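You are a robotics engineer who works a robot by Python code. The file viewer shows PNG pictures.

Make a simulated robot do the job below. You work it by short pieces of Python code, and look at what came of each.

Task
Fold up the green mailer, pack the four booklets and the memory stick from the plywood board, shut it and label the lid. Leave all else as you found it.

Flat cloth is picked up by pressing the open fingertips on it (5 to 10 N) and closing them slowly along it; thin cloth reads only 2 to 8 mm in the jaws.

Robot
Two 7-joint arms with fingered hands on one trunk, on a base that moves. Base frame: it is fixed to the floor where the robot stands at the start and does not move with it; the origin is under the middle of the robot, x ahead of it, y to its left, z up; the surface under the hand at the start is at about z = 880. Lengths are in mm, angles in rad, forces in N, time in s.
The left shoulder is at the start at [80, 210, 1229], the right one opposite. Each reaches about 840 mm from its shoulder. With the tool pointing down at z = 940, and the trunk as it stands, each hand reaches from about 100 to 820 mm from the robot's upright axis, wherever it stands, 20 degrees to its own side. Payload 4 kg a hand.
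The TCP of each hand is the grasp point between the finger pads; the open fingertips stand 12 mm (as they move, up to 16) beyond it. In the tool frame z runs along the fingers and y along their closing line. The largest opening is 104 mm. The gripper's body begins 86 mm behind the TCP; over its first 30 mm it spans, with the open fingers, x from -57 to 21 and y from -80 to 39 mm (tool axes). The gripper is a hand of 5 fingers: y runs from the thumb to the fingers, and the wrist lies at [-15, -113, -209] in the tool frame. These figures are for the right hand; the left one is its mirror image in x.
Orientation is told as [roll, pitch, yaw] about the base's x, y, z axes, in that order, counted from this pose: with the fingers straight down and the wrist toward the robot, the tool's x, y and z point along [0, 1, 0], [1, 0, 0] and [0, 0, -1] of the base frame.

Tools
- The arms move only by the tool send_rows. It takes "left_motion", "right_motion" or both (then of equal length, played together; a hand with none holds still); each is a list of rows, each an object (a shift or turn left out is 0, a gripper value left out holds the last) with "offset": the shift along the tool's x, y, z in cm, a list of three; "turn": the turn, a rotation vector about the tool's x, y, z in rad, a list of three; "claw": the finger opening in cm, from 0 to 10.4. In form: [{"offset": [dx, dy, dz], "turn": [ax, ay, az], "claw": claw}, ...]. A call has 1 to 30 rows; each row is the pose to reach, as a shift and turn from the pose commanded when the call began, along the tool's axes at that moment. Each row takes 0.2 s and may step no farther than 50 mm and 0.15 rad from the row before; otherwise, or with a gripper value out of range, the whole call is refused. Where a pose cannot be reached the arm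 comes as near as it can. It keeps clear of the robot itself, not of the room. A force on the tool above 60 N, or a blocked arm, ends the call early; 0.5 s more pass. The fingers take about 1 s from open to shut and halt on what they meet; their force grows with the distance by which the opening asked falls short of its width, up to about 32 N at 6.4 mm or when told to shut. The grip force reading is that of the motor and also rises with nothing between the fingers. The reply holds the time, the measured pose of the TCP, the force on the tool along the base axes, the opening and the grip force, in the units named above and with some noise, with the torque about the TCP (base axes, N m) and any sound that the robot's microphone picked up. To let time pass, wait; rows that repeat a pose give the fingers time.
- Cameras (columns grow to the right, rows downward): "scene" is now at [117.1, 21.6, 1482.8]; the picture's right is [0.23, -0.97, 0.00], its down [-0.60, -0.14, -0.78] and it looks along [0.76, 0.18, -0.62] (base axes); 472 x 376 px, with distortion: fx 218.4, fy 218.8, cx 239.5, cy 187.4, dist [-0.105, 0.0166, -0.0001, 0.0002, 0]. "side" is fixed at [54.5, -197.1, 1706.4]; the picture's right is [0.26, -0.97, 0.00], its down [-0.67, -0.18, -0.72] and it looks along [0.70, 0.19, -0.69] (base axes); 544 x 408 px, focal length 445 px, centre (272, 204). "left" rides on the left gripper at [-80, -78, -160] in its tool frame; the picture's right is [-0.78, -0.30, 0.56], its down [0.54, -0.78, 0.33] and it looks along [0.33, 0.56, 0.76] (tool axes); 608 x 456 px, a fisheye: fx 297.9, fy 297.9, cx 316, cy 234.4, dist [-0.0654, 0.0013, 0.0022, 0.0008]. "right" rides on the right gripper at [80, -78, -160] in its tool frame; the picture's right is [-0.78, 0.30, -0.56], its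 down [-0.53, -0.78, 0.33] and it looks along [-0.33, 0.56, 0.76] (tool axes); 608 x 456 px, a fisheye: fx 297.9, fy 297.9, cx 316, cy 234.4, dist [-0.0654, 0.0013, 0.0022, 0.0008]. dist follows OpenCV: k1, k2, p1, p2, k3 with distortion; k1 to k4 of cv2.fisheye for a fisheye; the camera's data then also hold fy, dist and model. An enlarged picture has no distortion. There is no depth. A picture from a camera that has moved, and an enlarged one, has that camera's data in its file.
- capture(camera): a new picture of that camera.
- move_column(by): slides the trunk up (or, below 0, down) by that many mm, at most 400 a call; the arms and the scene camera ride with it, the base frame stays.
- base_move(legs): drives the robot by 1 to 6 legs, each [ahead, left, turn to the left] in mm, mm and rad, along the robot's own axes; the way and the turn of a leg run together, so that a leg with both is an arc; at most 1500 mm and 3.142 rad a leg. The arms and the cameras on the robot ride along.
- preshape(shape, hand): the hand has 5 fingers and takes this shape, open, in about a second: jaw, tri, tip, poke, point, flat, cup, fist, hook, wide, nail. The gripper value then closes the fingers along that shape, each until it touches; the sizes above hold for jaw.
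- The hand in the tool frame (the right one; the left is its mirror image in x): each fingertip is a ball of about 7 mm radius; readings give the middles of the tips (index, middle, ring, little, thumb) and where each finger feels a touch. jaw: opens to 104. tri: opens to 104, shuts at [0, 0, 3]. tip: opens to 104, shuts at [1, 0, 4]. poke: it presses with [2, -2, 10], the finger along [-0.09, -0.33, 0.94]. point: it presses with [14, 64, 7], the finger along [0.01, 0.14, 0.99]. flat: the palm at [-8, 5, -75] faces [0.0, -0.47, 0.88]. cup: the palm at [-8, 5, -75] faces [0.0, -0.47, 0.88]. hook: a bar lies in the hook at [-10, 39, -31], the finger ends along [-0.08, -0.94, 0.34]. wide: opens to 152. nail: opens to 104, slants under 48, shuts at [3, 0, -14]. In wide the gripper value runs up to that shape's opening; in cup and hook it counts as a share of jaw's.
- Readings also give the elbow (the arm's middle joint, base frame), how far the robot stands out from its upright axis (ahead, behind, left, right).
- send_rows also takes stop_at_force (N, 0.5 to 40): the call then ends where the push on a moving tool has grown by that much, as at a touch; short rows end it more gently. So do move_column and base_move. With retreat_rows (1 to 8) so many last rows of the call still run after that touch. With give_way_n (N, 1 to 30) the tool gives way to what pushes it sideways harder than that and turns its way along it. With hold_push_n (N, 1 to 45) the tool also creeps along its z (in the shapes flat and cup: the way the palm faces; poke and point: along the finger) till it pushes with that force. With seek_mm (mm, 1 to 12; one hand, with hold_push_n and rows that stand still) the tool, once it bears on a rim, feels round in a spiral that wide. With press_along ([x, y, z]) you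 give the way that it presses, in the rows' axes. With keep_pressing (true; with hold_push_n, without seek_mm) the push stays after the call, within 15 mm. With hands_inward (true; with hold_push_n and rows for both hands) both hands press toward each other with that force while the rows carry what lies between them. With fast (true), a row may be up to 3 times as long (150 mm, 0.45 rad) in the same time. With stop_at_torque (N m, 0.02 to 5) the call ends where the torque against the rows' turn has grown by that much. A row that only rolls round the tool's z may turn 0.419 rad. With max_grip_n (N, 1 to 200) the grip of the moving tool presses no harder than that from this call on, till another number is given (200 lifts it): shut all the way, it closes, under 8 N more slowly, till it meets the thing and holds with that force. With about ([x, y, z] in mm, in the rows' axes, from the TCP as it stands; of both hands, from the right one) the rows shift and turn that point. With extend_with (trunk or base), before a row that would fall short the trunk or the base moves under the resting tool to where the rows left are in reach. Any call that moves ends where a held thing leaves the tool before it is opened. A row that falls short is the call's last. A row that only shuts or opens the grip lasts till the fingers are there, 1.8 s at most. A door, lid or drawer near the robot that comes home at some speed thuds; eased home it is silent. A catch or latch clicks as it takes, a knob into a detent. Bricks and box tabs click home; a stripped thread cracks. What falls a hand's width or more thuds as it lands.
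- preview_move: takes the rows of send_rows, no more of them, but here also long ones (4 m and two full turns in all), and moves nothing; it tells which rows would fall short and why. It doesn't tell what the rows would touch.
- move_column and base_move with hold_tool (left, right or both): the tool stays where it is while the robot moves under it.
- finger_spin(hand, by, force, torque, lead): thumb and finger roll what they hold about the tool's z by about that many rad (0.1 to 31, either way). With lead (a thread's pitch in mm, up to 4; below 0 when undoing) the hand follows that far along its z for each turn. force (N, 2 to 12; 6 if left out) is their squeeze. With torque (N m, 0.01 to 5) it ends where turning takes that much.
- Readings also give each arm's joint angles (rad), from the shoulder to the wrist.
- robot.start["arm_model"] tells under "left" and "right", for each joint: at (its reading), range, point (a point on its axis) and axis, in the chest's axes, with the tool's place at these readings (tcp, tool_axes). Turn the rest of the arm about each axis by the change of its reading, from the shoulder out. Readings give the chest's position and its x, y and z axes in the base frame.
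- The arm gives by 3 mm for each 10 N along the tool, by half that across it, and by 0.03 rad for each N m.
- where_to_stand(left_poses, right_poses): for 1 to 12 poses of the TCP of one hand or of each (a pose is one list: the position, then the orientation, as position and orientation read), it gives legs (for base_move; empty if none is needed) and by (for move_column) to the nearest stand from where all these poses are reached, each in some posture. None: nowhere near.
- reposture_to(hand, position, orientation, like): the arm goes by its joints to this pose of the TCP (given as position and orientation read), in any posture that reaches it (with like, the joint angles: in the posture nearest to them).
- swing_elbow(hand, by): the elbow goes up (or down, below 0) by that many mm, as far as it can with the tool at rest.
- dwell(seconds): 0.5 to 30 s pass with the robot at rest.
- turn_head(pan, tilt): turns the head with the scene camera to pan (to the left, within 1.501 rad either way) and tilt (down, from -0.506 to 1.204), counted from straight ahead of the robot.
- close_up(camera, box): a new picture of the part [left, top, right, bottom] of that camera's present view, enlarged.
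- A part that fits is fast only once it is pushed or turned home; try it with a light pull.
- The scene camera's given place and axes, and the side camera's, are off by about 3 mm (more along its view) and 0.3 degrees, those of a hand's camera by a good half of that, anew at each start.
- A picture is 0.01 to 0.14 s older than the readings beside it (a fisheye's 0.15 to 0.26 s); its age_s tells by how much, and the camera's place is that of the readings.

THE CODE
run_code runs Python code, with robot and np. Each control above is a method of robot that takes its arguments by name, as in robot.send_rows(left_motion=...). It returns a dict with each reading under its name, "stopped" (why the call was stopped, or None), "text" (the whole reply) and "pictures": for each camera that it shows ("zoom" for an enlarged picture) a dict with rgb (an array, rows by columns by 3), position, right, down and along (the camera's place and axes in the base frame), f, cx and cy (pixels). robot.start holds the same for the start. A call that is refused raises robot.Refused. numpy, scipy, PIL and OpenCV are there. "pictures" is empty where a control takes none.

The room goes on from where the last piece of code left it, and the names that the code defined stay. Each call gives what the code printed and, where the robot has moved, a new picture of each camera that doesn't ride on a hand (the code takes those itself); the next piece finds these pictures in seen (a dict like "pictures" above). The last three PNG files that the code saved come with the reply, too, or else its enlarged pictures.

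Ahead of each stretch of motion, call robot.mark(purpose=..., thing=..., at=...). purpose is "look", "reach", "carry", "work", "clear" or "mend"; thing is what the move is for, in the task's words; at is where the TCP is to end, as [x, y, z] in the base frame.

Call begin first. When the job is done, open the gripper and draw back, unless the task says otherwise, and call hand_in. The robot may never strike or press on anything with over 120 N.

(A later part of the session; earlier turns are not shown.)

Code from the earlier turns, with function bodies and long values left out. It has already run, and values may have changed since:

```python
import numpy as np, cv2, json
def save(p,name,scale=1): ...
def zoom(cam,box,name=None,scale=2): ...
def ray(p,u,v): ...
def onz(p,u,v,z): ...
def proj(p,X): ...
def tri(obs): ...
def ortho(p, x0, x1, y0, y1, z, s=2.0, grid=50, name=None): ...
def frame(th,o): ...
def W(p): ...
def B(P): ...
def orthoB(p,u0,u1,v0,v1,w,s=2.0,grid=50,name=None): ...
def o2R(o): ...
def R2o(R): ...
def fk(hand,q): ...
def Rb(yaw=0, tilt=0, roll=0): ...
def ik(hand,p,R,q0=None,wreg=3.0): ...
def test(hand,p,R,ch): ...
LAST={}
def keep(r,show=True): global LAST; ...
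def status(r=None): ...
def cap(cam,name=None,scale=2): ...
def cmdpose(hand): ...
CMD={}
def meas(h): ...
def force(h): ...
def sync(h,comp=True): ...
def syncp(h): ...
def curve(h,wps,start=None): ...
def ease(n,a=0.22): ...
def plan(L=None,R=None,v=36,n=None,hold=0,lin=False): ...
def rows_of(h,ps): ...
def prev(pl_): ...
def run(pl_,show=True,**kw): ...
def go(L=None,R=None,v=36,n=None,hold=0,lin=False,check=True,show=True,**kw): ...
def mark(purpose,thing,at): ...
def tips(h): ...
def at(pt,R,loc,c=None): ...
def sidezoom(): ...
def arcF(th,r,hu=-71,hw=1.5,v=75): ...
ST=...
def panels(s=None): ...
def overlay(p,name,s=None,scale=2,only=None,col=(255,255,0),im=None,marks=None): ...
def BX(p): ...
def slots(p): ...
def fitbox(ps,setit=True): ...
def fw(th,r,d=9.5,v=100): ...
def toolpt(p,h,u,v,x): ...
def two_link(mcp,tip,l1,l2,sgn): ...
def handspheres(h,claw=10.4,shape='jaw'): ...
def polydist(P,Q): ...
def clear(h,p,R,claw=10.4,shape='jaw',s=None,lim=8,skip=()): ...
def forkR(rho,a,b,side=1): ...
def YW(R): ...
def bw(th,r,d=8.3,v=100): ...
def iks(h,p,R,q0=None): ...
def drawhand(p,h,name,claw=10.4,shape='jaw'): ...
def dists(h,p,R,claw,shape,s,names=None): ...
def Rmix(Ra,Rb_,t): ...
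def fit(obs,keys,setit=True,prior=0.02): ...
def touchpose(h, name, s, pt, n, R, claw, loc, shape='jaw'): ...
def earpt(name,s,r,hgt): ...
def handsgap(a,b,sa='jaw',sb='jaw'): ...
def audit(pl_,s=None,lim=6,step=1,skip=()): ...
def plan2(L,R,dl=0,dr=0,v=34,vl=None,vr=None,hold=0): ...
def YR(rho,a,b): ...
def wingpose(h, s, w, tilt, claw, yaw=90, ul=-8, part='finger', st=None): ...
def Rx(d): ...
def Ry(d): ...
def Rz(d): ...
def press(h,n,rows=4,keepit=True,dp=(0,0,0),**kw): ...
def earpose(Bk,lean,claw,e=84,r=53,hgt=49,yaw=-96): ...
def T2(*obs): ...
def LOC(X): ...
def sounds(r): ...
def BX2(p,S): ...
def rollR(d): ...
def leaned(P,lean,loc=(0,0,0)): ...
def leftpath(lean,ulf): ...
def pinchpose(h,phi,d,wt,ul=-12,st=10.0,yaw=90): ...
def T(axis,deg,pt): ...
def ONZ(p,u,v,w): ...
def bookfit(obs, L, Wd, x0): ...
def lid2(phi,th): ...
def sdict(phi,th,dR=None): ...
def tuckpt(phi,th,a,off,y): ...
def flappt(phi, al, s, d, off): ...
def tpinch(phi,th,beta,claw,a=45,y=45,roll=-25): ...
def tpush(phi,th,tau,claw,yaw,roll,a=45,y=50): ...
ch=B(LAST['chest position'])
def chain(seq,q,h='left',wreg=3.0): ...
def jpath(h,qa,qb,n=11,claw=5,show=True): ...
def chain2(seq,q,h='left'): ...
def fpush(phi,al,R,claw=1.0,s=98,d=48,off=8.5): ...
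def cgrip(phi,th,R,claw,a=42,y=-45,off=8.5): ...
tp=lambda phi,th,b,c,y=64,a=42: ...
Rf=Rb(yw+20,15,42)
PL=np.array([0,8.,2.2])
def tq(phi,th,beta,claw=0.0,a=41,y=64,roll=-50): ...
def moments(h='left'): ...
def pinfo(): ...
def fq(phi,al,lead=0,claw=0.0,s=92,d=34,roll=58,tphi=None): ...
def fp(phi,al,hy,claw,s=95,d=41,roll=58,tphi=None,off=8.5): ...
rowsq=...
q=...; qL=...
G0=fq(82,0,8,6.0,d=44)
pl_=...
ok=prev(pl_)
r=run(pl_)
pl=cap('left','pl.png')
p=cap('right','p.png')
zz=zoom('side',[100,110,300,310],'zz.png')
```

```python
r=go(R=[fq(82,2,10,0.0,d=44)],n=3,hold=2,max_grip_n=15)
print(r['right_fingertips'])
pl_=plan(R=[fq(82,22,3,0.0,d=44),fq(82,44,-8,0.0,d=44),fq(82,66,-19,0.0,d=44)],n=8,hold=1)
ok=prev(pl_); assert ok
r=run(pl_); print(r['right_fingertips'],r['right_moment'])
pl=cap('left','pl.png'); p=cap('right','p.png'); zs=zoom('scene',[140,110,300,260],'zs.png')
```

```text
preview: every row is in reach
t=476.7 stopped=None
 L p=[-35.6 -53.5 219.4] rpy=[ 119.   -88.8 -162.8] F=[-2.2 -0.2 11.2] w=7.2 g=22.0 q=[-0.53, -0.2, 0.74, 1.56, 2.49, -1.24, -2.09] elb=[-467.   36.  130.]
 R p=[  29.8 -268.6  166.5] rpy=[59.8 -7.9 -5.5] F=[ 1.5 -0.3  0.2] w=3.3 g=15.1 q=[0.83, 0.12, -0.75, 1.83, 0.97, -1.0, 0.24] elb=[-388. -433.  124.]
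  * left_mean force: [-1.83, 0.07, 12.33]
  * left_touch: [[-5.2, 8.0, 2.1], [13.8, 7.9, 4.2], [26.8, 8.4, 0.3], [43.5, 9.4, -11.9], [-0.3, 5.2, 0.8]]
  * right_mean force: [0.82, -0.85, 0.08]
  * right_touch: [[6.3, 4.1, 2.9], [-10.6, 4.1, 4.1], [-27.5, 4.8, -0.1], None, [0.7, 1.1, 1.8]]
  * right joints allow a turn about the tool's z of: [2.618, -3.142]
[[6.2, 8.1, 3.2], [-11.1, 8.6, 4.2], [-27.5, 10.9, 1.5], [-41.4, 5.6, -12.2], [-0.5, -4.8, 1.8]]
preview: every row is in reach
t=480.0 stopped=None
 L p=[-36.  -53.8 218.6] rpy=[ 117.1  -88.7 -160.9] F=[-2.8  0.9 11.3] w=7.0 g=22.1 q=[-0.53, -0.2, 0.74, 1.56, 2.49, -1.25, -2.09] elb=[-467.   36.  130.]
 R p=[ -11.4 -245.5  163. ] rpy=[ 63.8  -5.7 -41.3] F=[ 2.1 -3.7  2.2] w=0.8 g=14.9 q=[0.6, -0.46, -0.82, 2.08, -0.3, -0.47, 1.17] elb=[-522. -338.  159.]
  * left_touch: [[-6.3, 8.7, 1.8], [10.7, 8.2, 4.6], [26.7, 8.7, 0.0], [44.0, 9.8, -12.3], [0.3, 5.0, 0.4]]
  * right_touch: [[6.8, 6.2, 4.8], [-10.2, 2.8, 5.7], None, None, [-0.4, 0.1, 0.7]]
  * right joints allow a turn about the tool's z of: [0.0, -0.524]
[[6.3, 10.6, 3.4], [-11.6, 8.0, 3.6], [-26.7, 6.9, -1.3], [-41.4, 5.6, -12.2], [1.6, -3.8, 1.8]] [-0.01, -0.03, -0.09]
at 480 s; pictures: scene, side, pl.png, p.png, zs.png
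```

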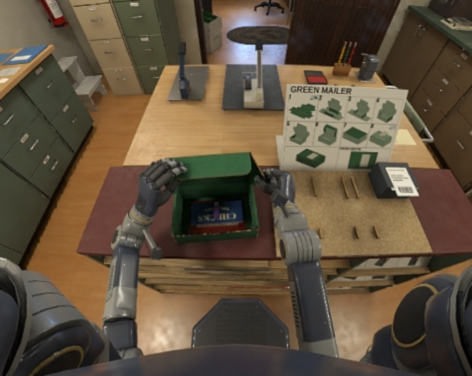

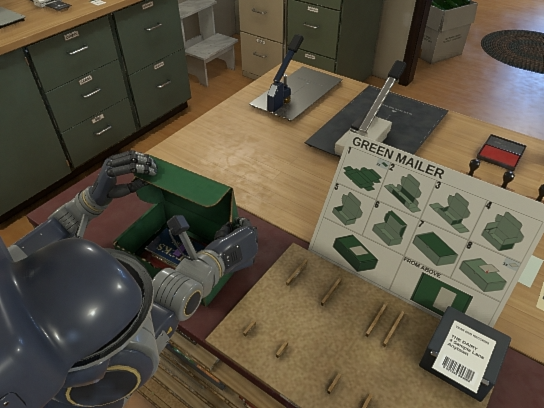

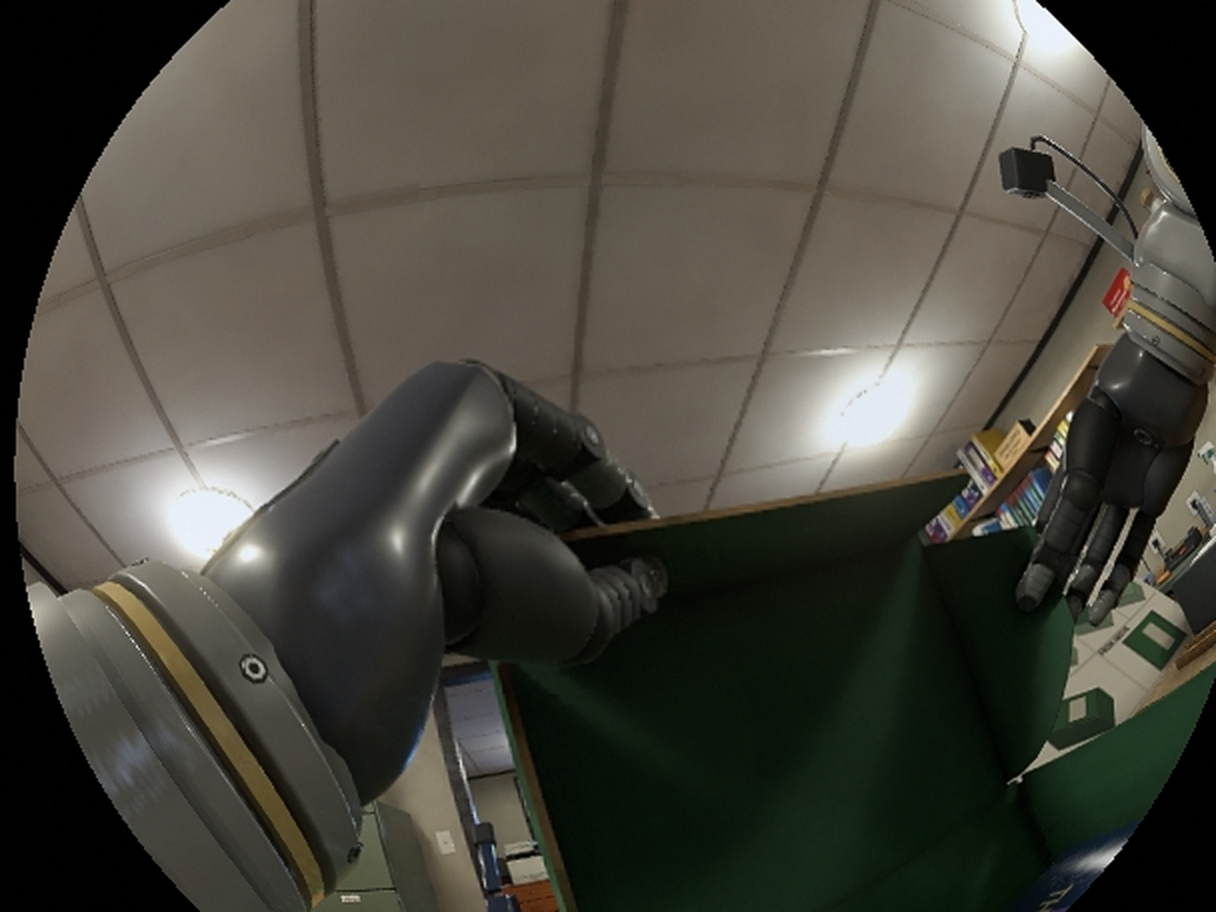

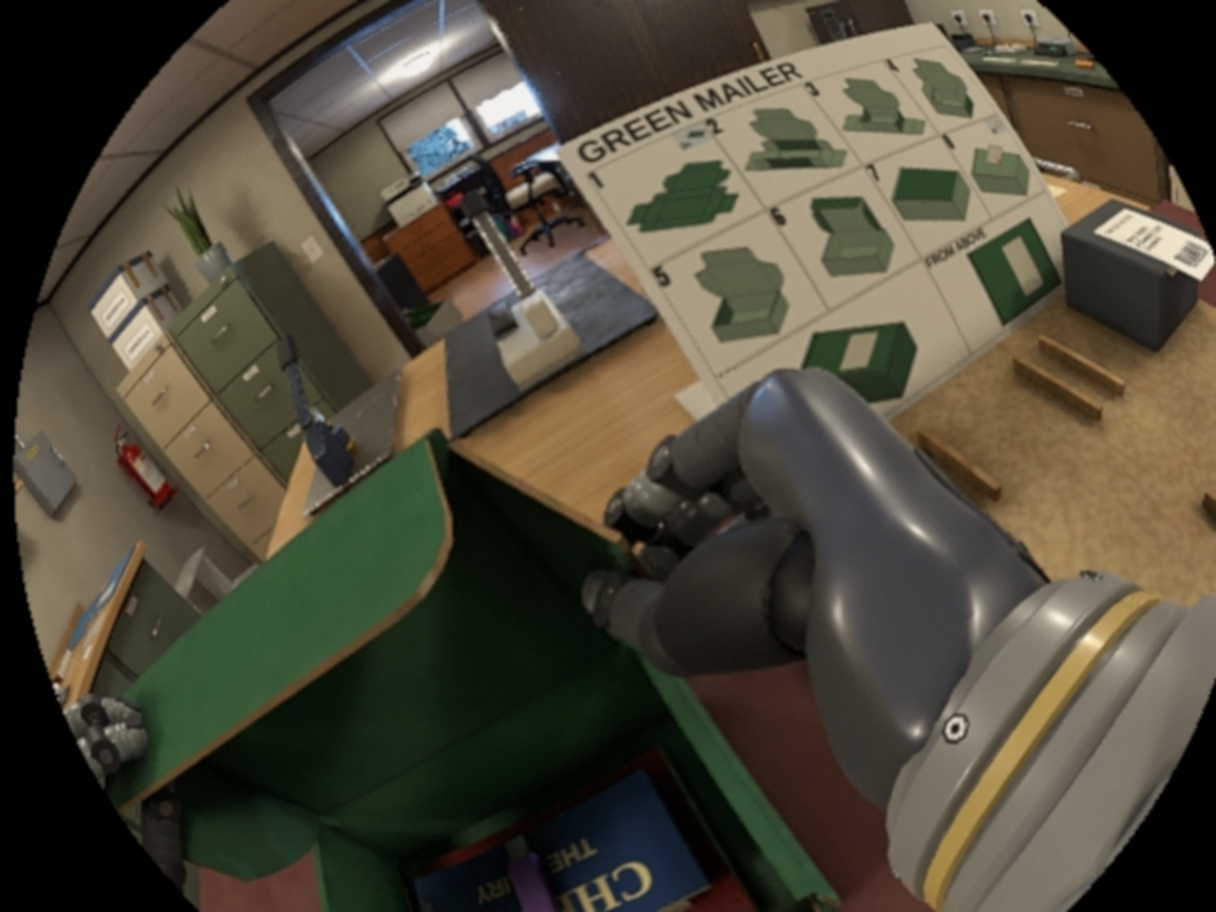

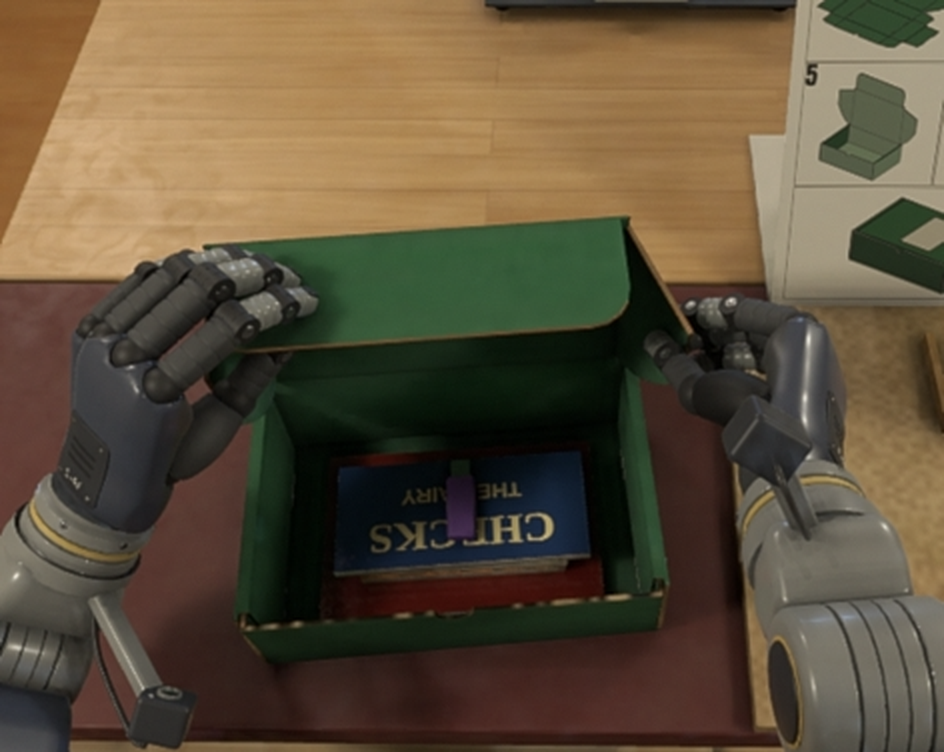

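```python
fit([(p,'lid',1,440,430),(p,'dR',4,631,548),(pl,'lid',1,921,538),(zs,'dR',4,694,335),(zs,'lid',1,629,218),(zs,'F',6,269,663),(zs,'F',0,661,626),(zs,'F',5,243,629),(zs,'F',1,667,591)],['u','v','yaw','lid','dR'])
def finfo():
    Pm,Rm=meas('right'); phi=180-ST['Bk']-ST['lid']; al=ST['dR']; O=flappt(phi,al,0,0,0); Ax=np.array([flappt(phi,al,*e)-O for e in np.eye(3)])
    for n,t in [('tip',LAST['right_fingertips'][0])]+[('touch',t) for t in LAST.get('right_touch',[]) if t]: print(n,np.round(Ax@(Pm+Rm@np.array(t)-O),1))
finfo()
phi=180-ST['Bk']-ST['lid']
pl_=plan(R=[fp(phi,76,42,2.0,d=43),fp(phi,88,34,4.0,d=43),fp(phi,97,26,4.5,d=43)],n=7,hold=2)
for P_,R_,c in pl_['right']: print(np.round(LOC(P_)),round(c,1))
print(prev(pl_))
```

```text
{'u': -53.3, 'v': -122.1, 'yaw': 5.8, 'lid': 10.2, 'dR': 62.5} err [1.5 2.2 2.4 2.2 1.7 3.9 3.3 1.1 0.8]
tip [97.3 36.5  2.9]
touch [96.9 36.3 -1.8]
touch [81.9 45.  -2.6]
touch [92.8 44.9 -5.6]
[  25. -124.  161.] 0.8
[  15. -123.  160.] 2.2
[   8. -118.  159.] 3.2
[   4. -112.  158.] 3.9
[   2. -109.  158.] 4.3
[  -0. -107.  158.] 4.5
[  -1. -107.  158.] 4.5
[  -1. -107.  158.] 4.5
[  -1. -107.  158.] 4.5
preview: every row is in reach
True
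at 480 s; pictures: scene, side
```

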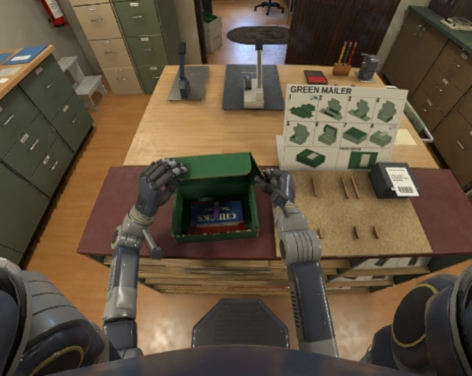

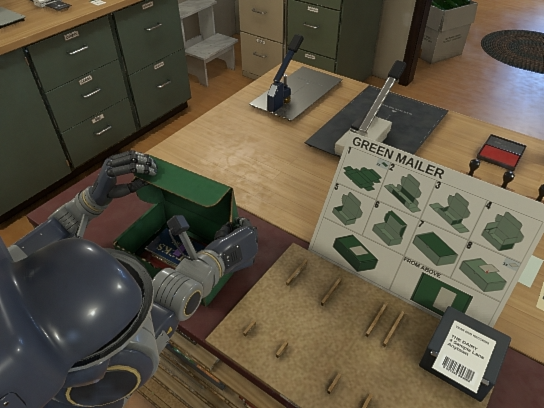

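```python
pl_['right']=[pl_['right'][0]]+pl_['right']
r=run(pl_); print(r['right_fingertips'],r['right_moment'])
pl=cap('left','pl.png'); p=cap('right','p.png'); zs=zoom('scene',[140,110,300,260],'zs.png')
```

```text
t=482.5 stopped=None
 L p=[-35.5 -52.2 218.7] rpy=[ 115.7  -88.8 -159.4] F=[-2.1  2.  11. ] w=7.0 g=22.1 q=[-0.53, -0.2, 0.75, 1.56, 2.49, -1.25, -2.08] elb=[-465.   36.  131.]
 R p=[ -44.1 -230.   157.7] rpy=[ 61.3  -6.4 -20.5] F=[ 2.5 -2.4 -0.5] w=48.4 g=0.0 q=[0.07, -0.34, -0.24, 2.13, 0.46, -0.64, 0.61] elb=[-509. -409.  145.]
  * left_mean force: [-0.88, 1.77, 11.42]
  * left_touch: [[-5.0, 8.3, 2.4], [10.7, 7.9, 4.3], [27.9, 9.0, -0.6], [43.3, 9.1, -11.4], [-0.7, 4.9, 0.7]]
  * right_mean force: [-0.46, -2.75, -0.14]
  * right_touch: [[10.0, 36.7, 11.7], None, None, None, None]
  * right joints allow a turn about the tool's z of: [2.094, -3.84]
[[6.0, 35.2, 4.1], [-11.0, 30.1, 3.4], [-27.3, 29.8, -0.1], [-42.1, 32.2, -11.3], [0.1, -30.4, 3.0]] [0.03, 0.01, -0.11]
at 483 s; pictures: scene, side, pl.png, p.png, zs.png
```

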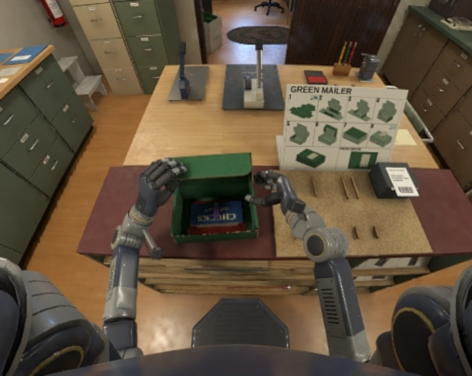

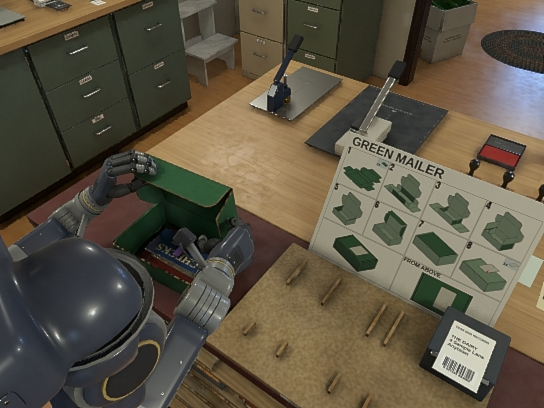

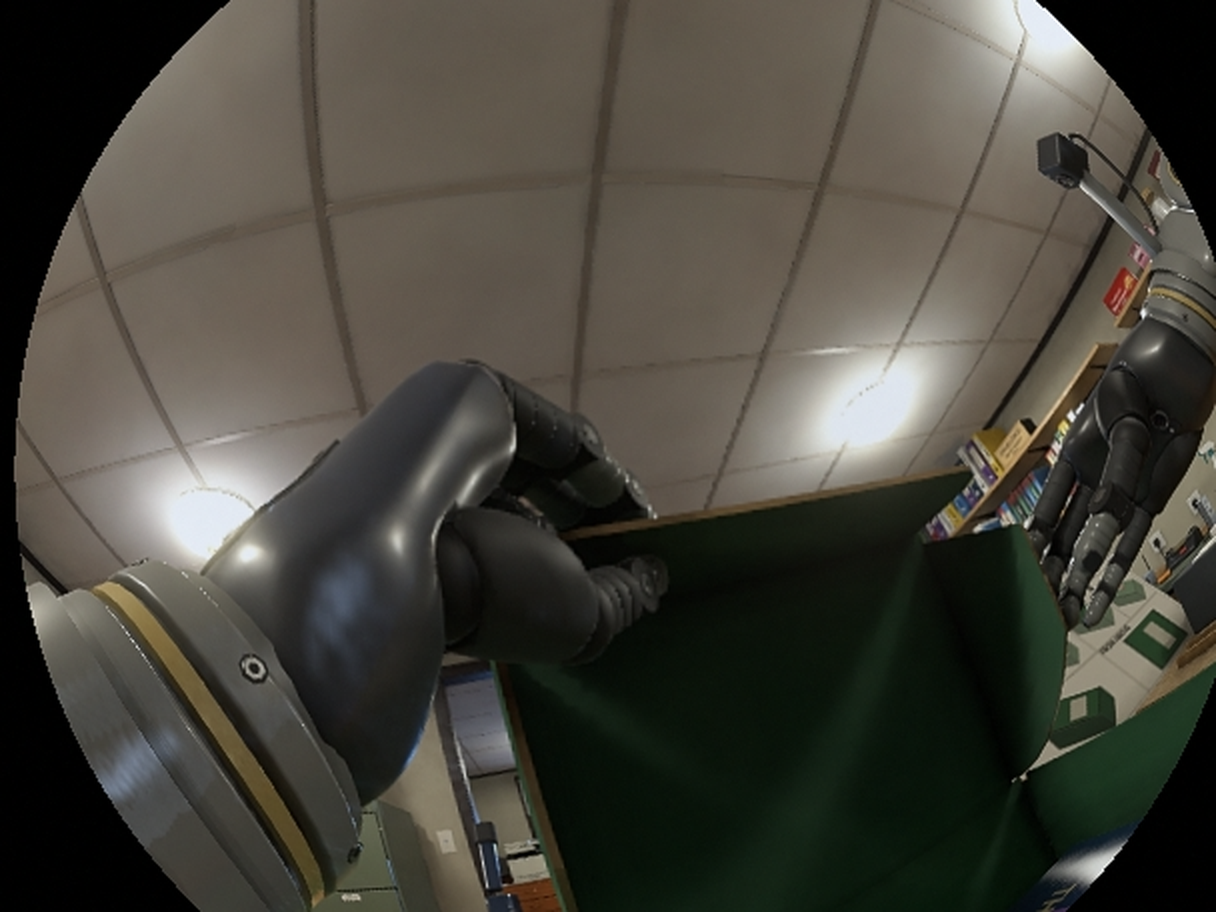

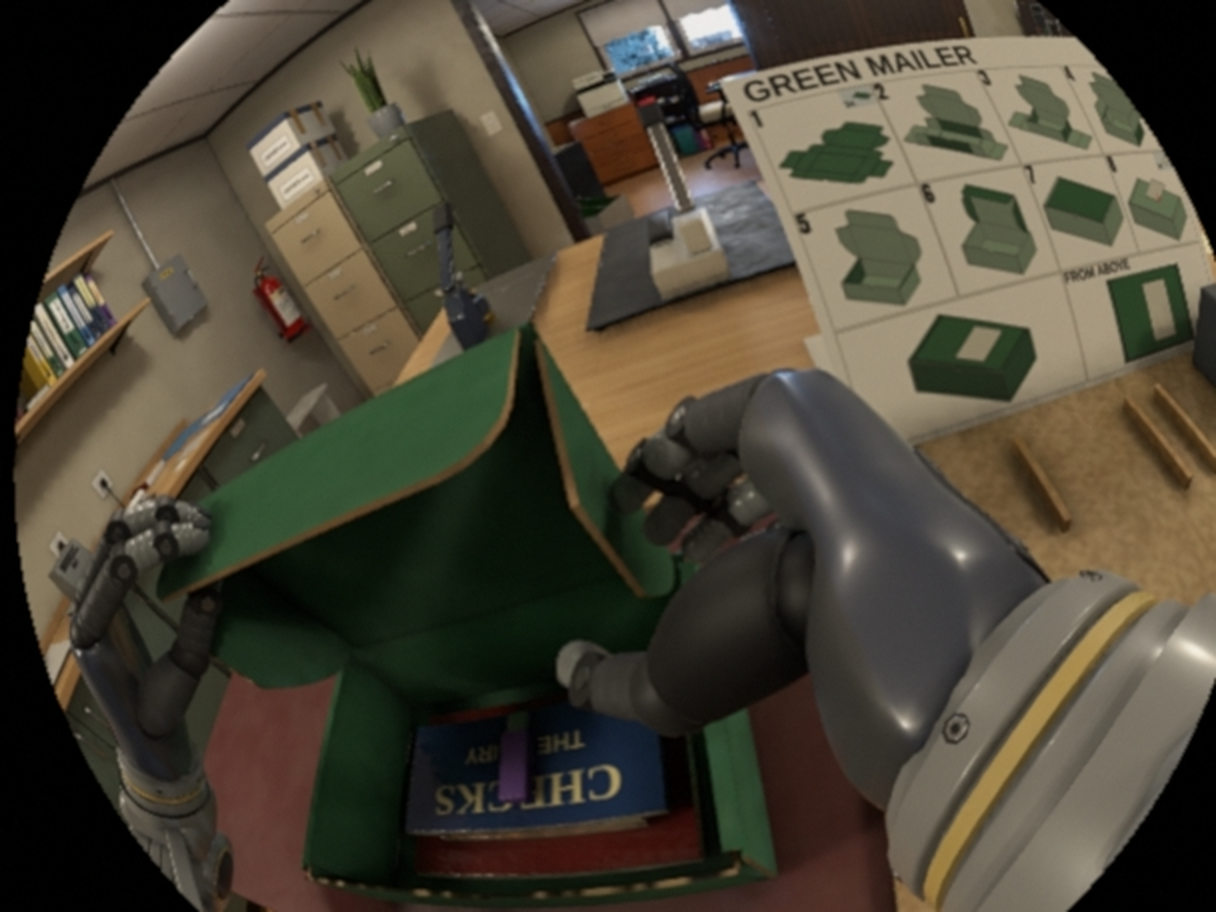

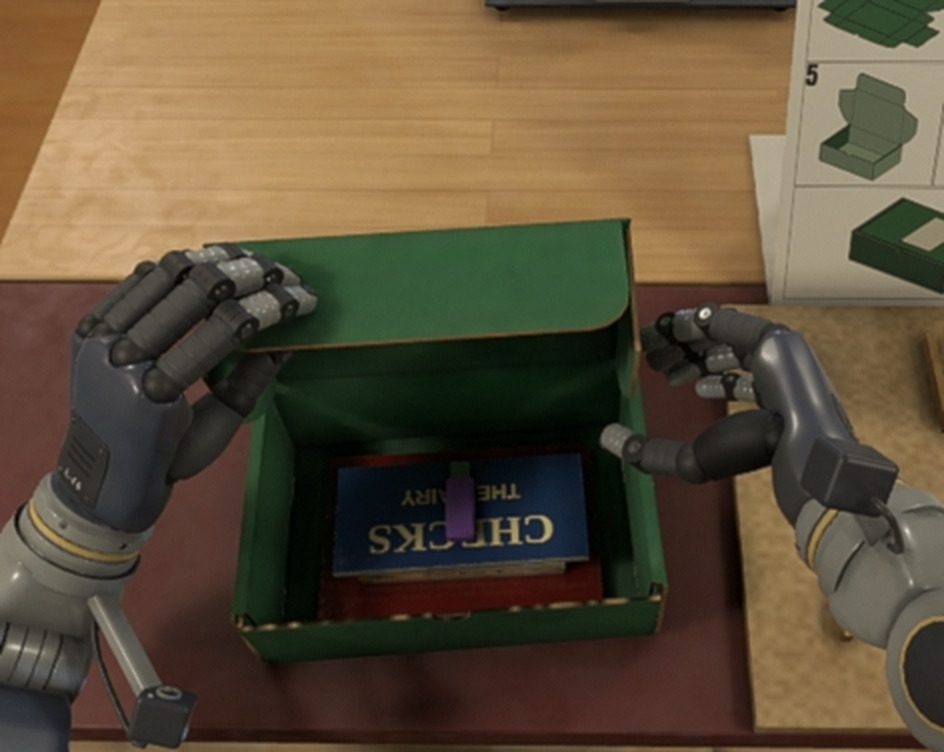

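```python
fit([(p,'lid',1,531,326),(p,'dR',4,573,505),(p,'dR',3,639,594),(pl,'lid',1,921,538),(pl,'dR',4,1022,525),(zs,'dR',4,639,347),(zs,'lid',1,630,219),(zs,'lid',2,204,244),(zs,'F',6,266,663),(zs,'F',0,657,633),(zs,'F',5,240,629),(zs,'F',1,663,597),(p,'F',5,305,880),(p,'tuck',3,440,482)],['u','v','yaw','lid','dR','tuck'])
finfo(); pinfo(); moments()
yw=ST['yaw']
Xc=LOC(CMD['left'][0]+CMD['left'][1]@PL); print('cmd',Xc, np.degrees(R2o(CMD['left'][1])))
def tql(phi,th,a=39,y=None,claw=0.0,R=None):
    R=CMD['left'][1] if R is None else R
    return (tuckpt(phi,th,a,0,Xc[1] if y is None else y)-R@PL,R,claw)
print(LOC(tql(82.5,94,36)[0]+CMD['left'][1]@PL), LOC(CMD['right'][0]), LOC(fp(83,97,26,4.5,d=43)[0]))
```

```text
{'u': -55.7, 'v': -120.1, 'yaw': 5.1, 'lid': 8.9, 'dR': 89.2, 'tuck': 92.3} err [2.9 1.1 1.8 3.4 1.4 3.3 2.5 3.  2.7 3.2 1.  1.2 1.3 4.1]
tip [93.7 38.4  8. ]
touch [93.2 33.3  1. ]
PL [ 27.  64. 227.] a 40.4 off 4.7
touch [ 24.  61. 227.] a 44.0 off 5.4
touch [ 37.  70. 227.] a 31.0 off 3.5
touch [ 47.  85. 228.] a 21.3 off 3.5
touch [ 51. 103. 229.] a 16.8 off 3.2
touch [ 26.  65. 224.] a 42.3 off 1.8
phi 84.3 theta 92.3 M tuck, lid [0.143, 0.113] F [-1.5  1.3 11.4]
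solution.py:74: UserWarning: Gimbal lock detected. Setting third angle to zero since it is not possible to uniquely determine all angles.
cmd [ 31.3  65.1 219.4] [-43.6 -90.    0. ]
[ 27.9  65.1 219.9] [   2.9 -109.3  157.8] [  -0.6 -107.2  157.8]
at 483 s; pictures: none, as the robot has not moved
```

```python
Lw=[tql(76,86,39),tql(69,79,39.5),tql(62,72,40)]
Rw=[fp(76,100,25,4.5,d=42,tphi=81),fp(69,100,23,4.5,d=42,tphi=79),fp(62,100,21,4.5,d=42,tphi=77)]
pl_=plan(L=Lw,R=Rw,n=7,hold=2)
for (a_,b_) in zip(pl_['left'],pl_['right']): print(np.round(LOC(a_[0]+a_[1]@PL)),np.round(LOC(b_[0])))
print(clear('right',*Rw[-1],s=sdict(62,70,92),lim=14),'|',clear('left',Lw[-1][0],Lw[-1][1],.3,s=sdict(62,70,92),lim=14,skip=('tuck',)))
ok=prev(pl_); assert ok
mark('work',"mailer's lid",tql(40,50)[0])
r=run(pl_); print(r['left_moment'])
pl=cap('left','pl.png'); p=cap('right','p.png'); zs=zoom('scene',[140,130,300,260],'zs.png')
```

```text
[ 26.  65. 219.] [  -0. -108.  156.]
[ 16.  65. 218.] [  -7. -106.  152.]
[  6.  65. 217.] [ -12. -106.  148.]
[ -4.  65. 214.] [ -17. -106.  143.]
[-14.  65. 210.] [ -22. -107.  138.]
[-24.  65. 206.] [ -26. -107.  132.]
[-28.  65. 204.] [ -28. -108.  130.]
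[-28.  65. 204.] [ -28. -108.  130.]
[-28.  65. 204.] [ -28. -108.  130.]
iT:dR=-5 i3:dR=-5 mT:dR=3 m3:dR=3 i2:dR=10 | lT:lid=9 l3:lid=10 lT:dL=10 l3:dL=11 rT:lid=13 r3:lid=13
preview: every row is in reach
t=484.9 stopped=None
 L p=[-94.5 -57.9 199.7] rpy=[ 110.4  -89.2 -153.9] F=[-2.3 -0.7  6.4] w=7.0 g=21.9 q=[-0.39, -0.41, 0.53, 1.63, 2.62, -1.29, -2.22] elb=[-523.   52.  155.]
 R p=[ -76.1 -230.1  130.4] rpy=[ 62.8 -12.  -16.6] F=[-0.3 -2.   0.1] w=46.7 g=0.0 q=[-0.21, -0.49, 0.0, 2.06, 0.91, -0.39, 0.16] elb=[-546. -440.  166.]
  * left_mean force: [-0.57, 2.2, 6.61]
  * left_touch: [[-4.7, 7.7, 2.1], [10.9, 7.5, 4.4], [27.5, 8.9, -1.8], [43.4, 8.1, -11.6], [-0.9, 5.2, 0.8]]
  * right_mean force: [-1.25, -2.09, -0.82]
  * right_touch: [[9.8, 33.5, 11.8], None, None, None, None]
  * left joints allow a turn about the tool's z of: [1.396, -2.269]
  * right joints allow a turn about the tool's z of: [2.443, 0.0]
[0.11, -0.3, -0.16]
at 485 s; pictures: scene, side, pl.png, p.png, zs.png
```

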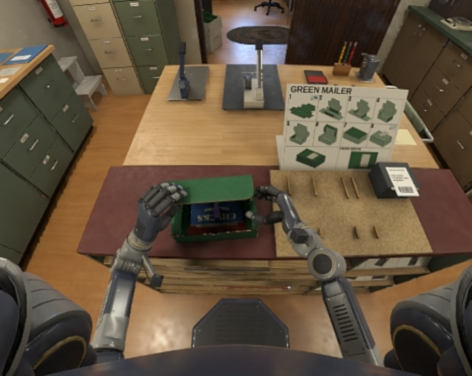

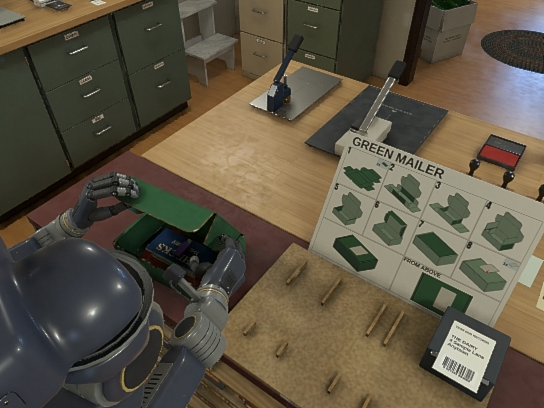

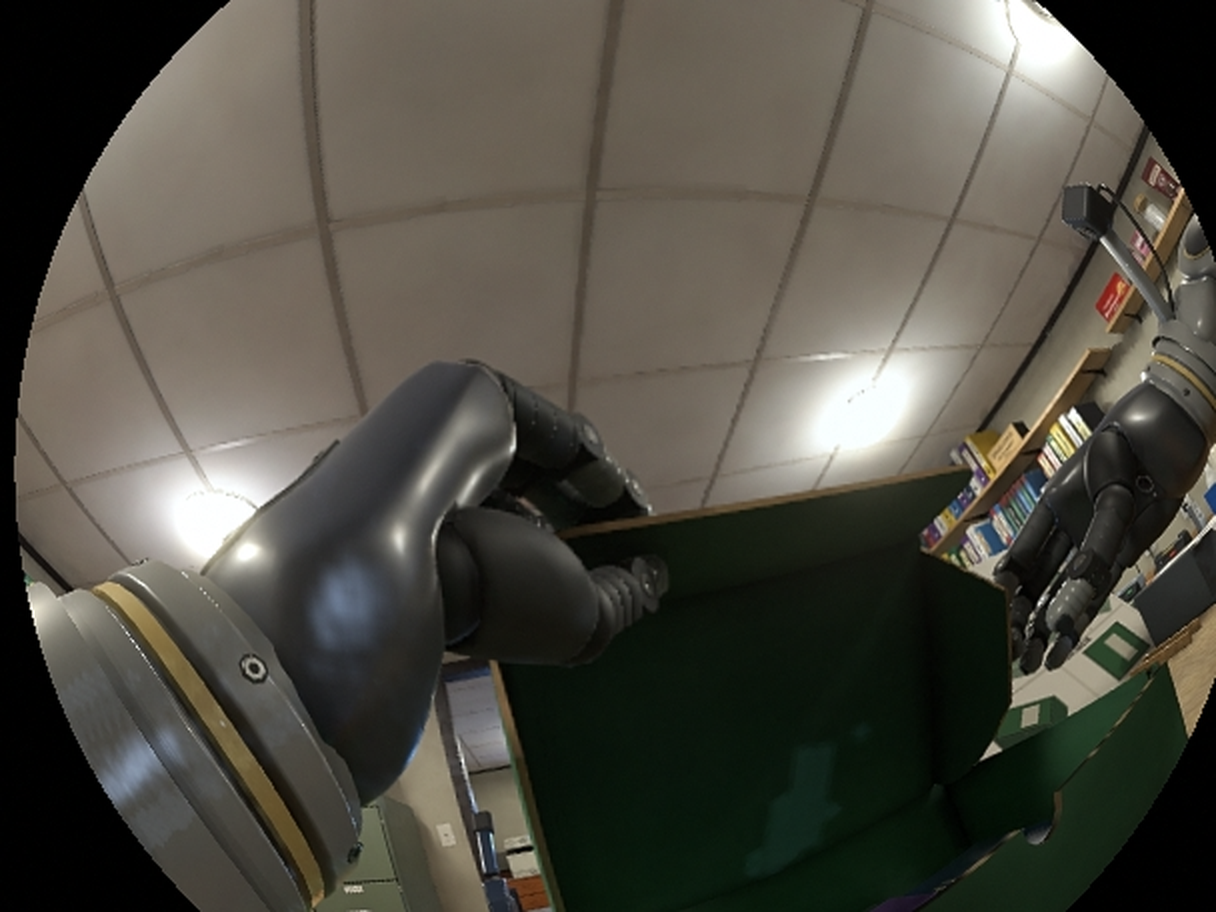

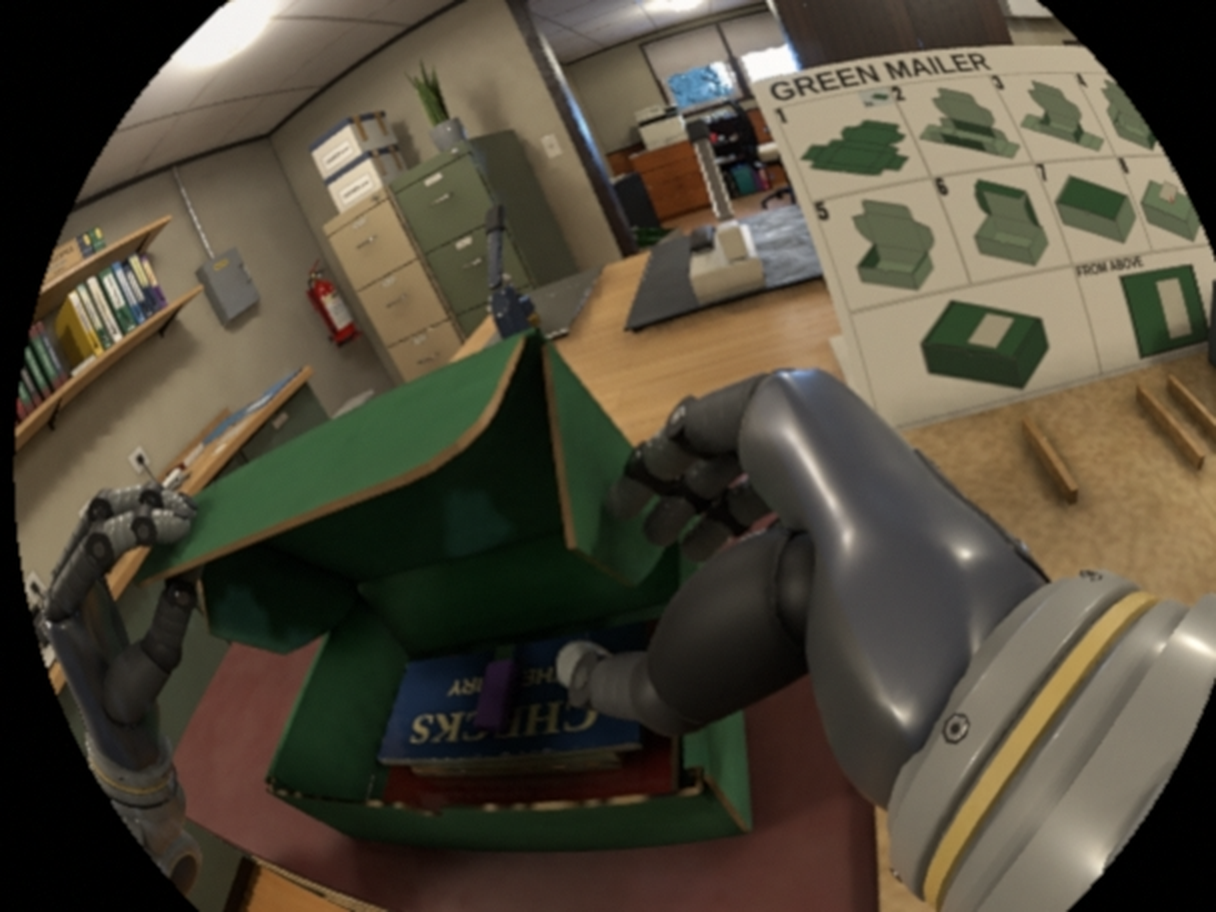

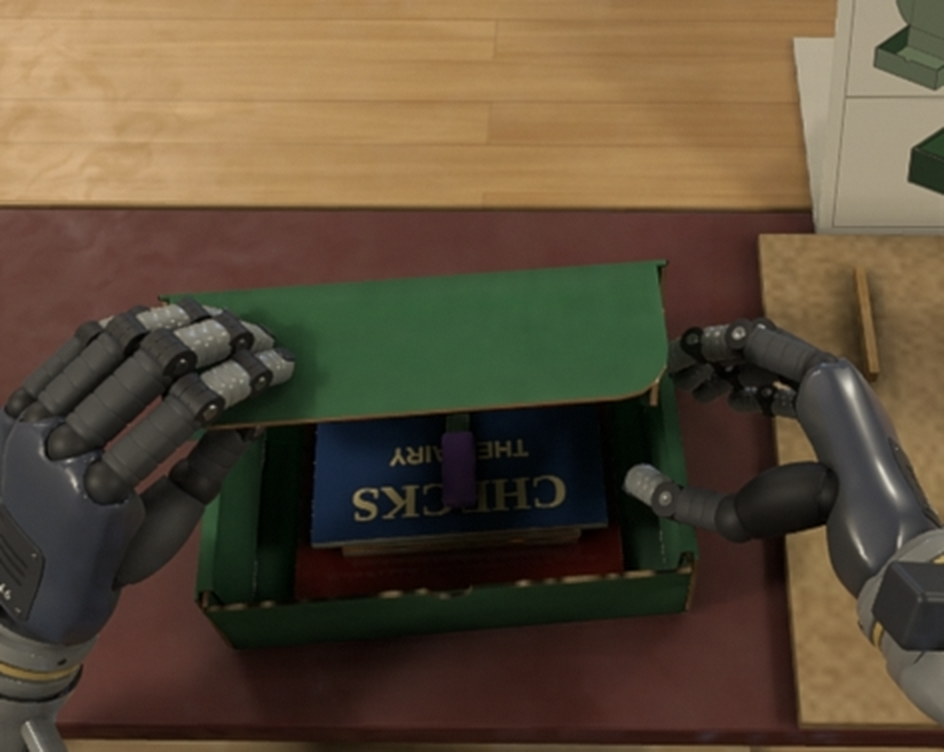

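```python
z1=zoom('right',[90,260,210,380],'z1.png'); z2=zoom('left',[440,320,560,440],'z2.png'); z3=zoom('left',[200,330,340,456],'z3.png')
fit([(p,'lid',1,540,331),(p,'dR',4,571,545),(p,'dR',3,631,585),(pl,'lid',1,917,538),(pl,'dR',4,1004,588),(zs,'lid',1,666,261),(zs,'lid',2,160,297),(zs,'F',6,236,648),(zs,'F',0,688,610),(zs,'F',5,204,606),(zs,'F',1,694,568),(p,'F',5,268,788),(p,'tuck',3,430,468),(p,'dL',4,211,634)],['u','v','yaw','lid','dR','tuck','dL'])
finfo(); pinfo(); moments()
```

```text
{'u': -54.5, 'v': -120.2, 'yaw': 5.3, 'lid': 32.9, 'dR': 100.3, 'tuck': 66.0, 'dL': 82.4} err [3.6 0.8 0.9 1.2 4.4 1.6 2.6 1.8 4.1 1.7 1.6 0.9 1.8 0.9]
tip [98.2 40.2  8.9]
touch [96.  37.1  1.3]
PL [-33.  64. 208.] a 40.1 off 3.4
touch [-36.  61. 207.] a 43.7 off 3.4
touch [-23.  70. 207.] a 30.5 off 2.1
touch [-15.  85. 209.] a 22.0 off 2.8
touch [ -9. 103. 208.] a 16.5 off 1.6
touch [-34.  64. 205.] a 41.9 off 0.7
phi 60.3 theta 66.0 M tuck, lid [0.025, 0.374] F [-1.3  1.9  6.6]
at 485 s; pictures: z1.png, z2.png, z3.png
```

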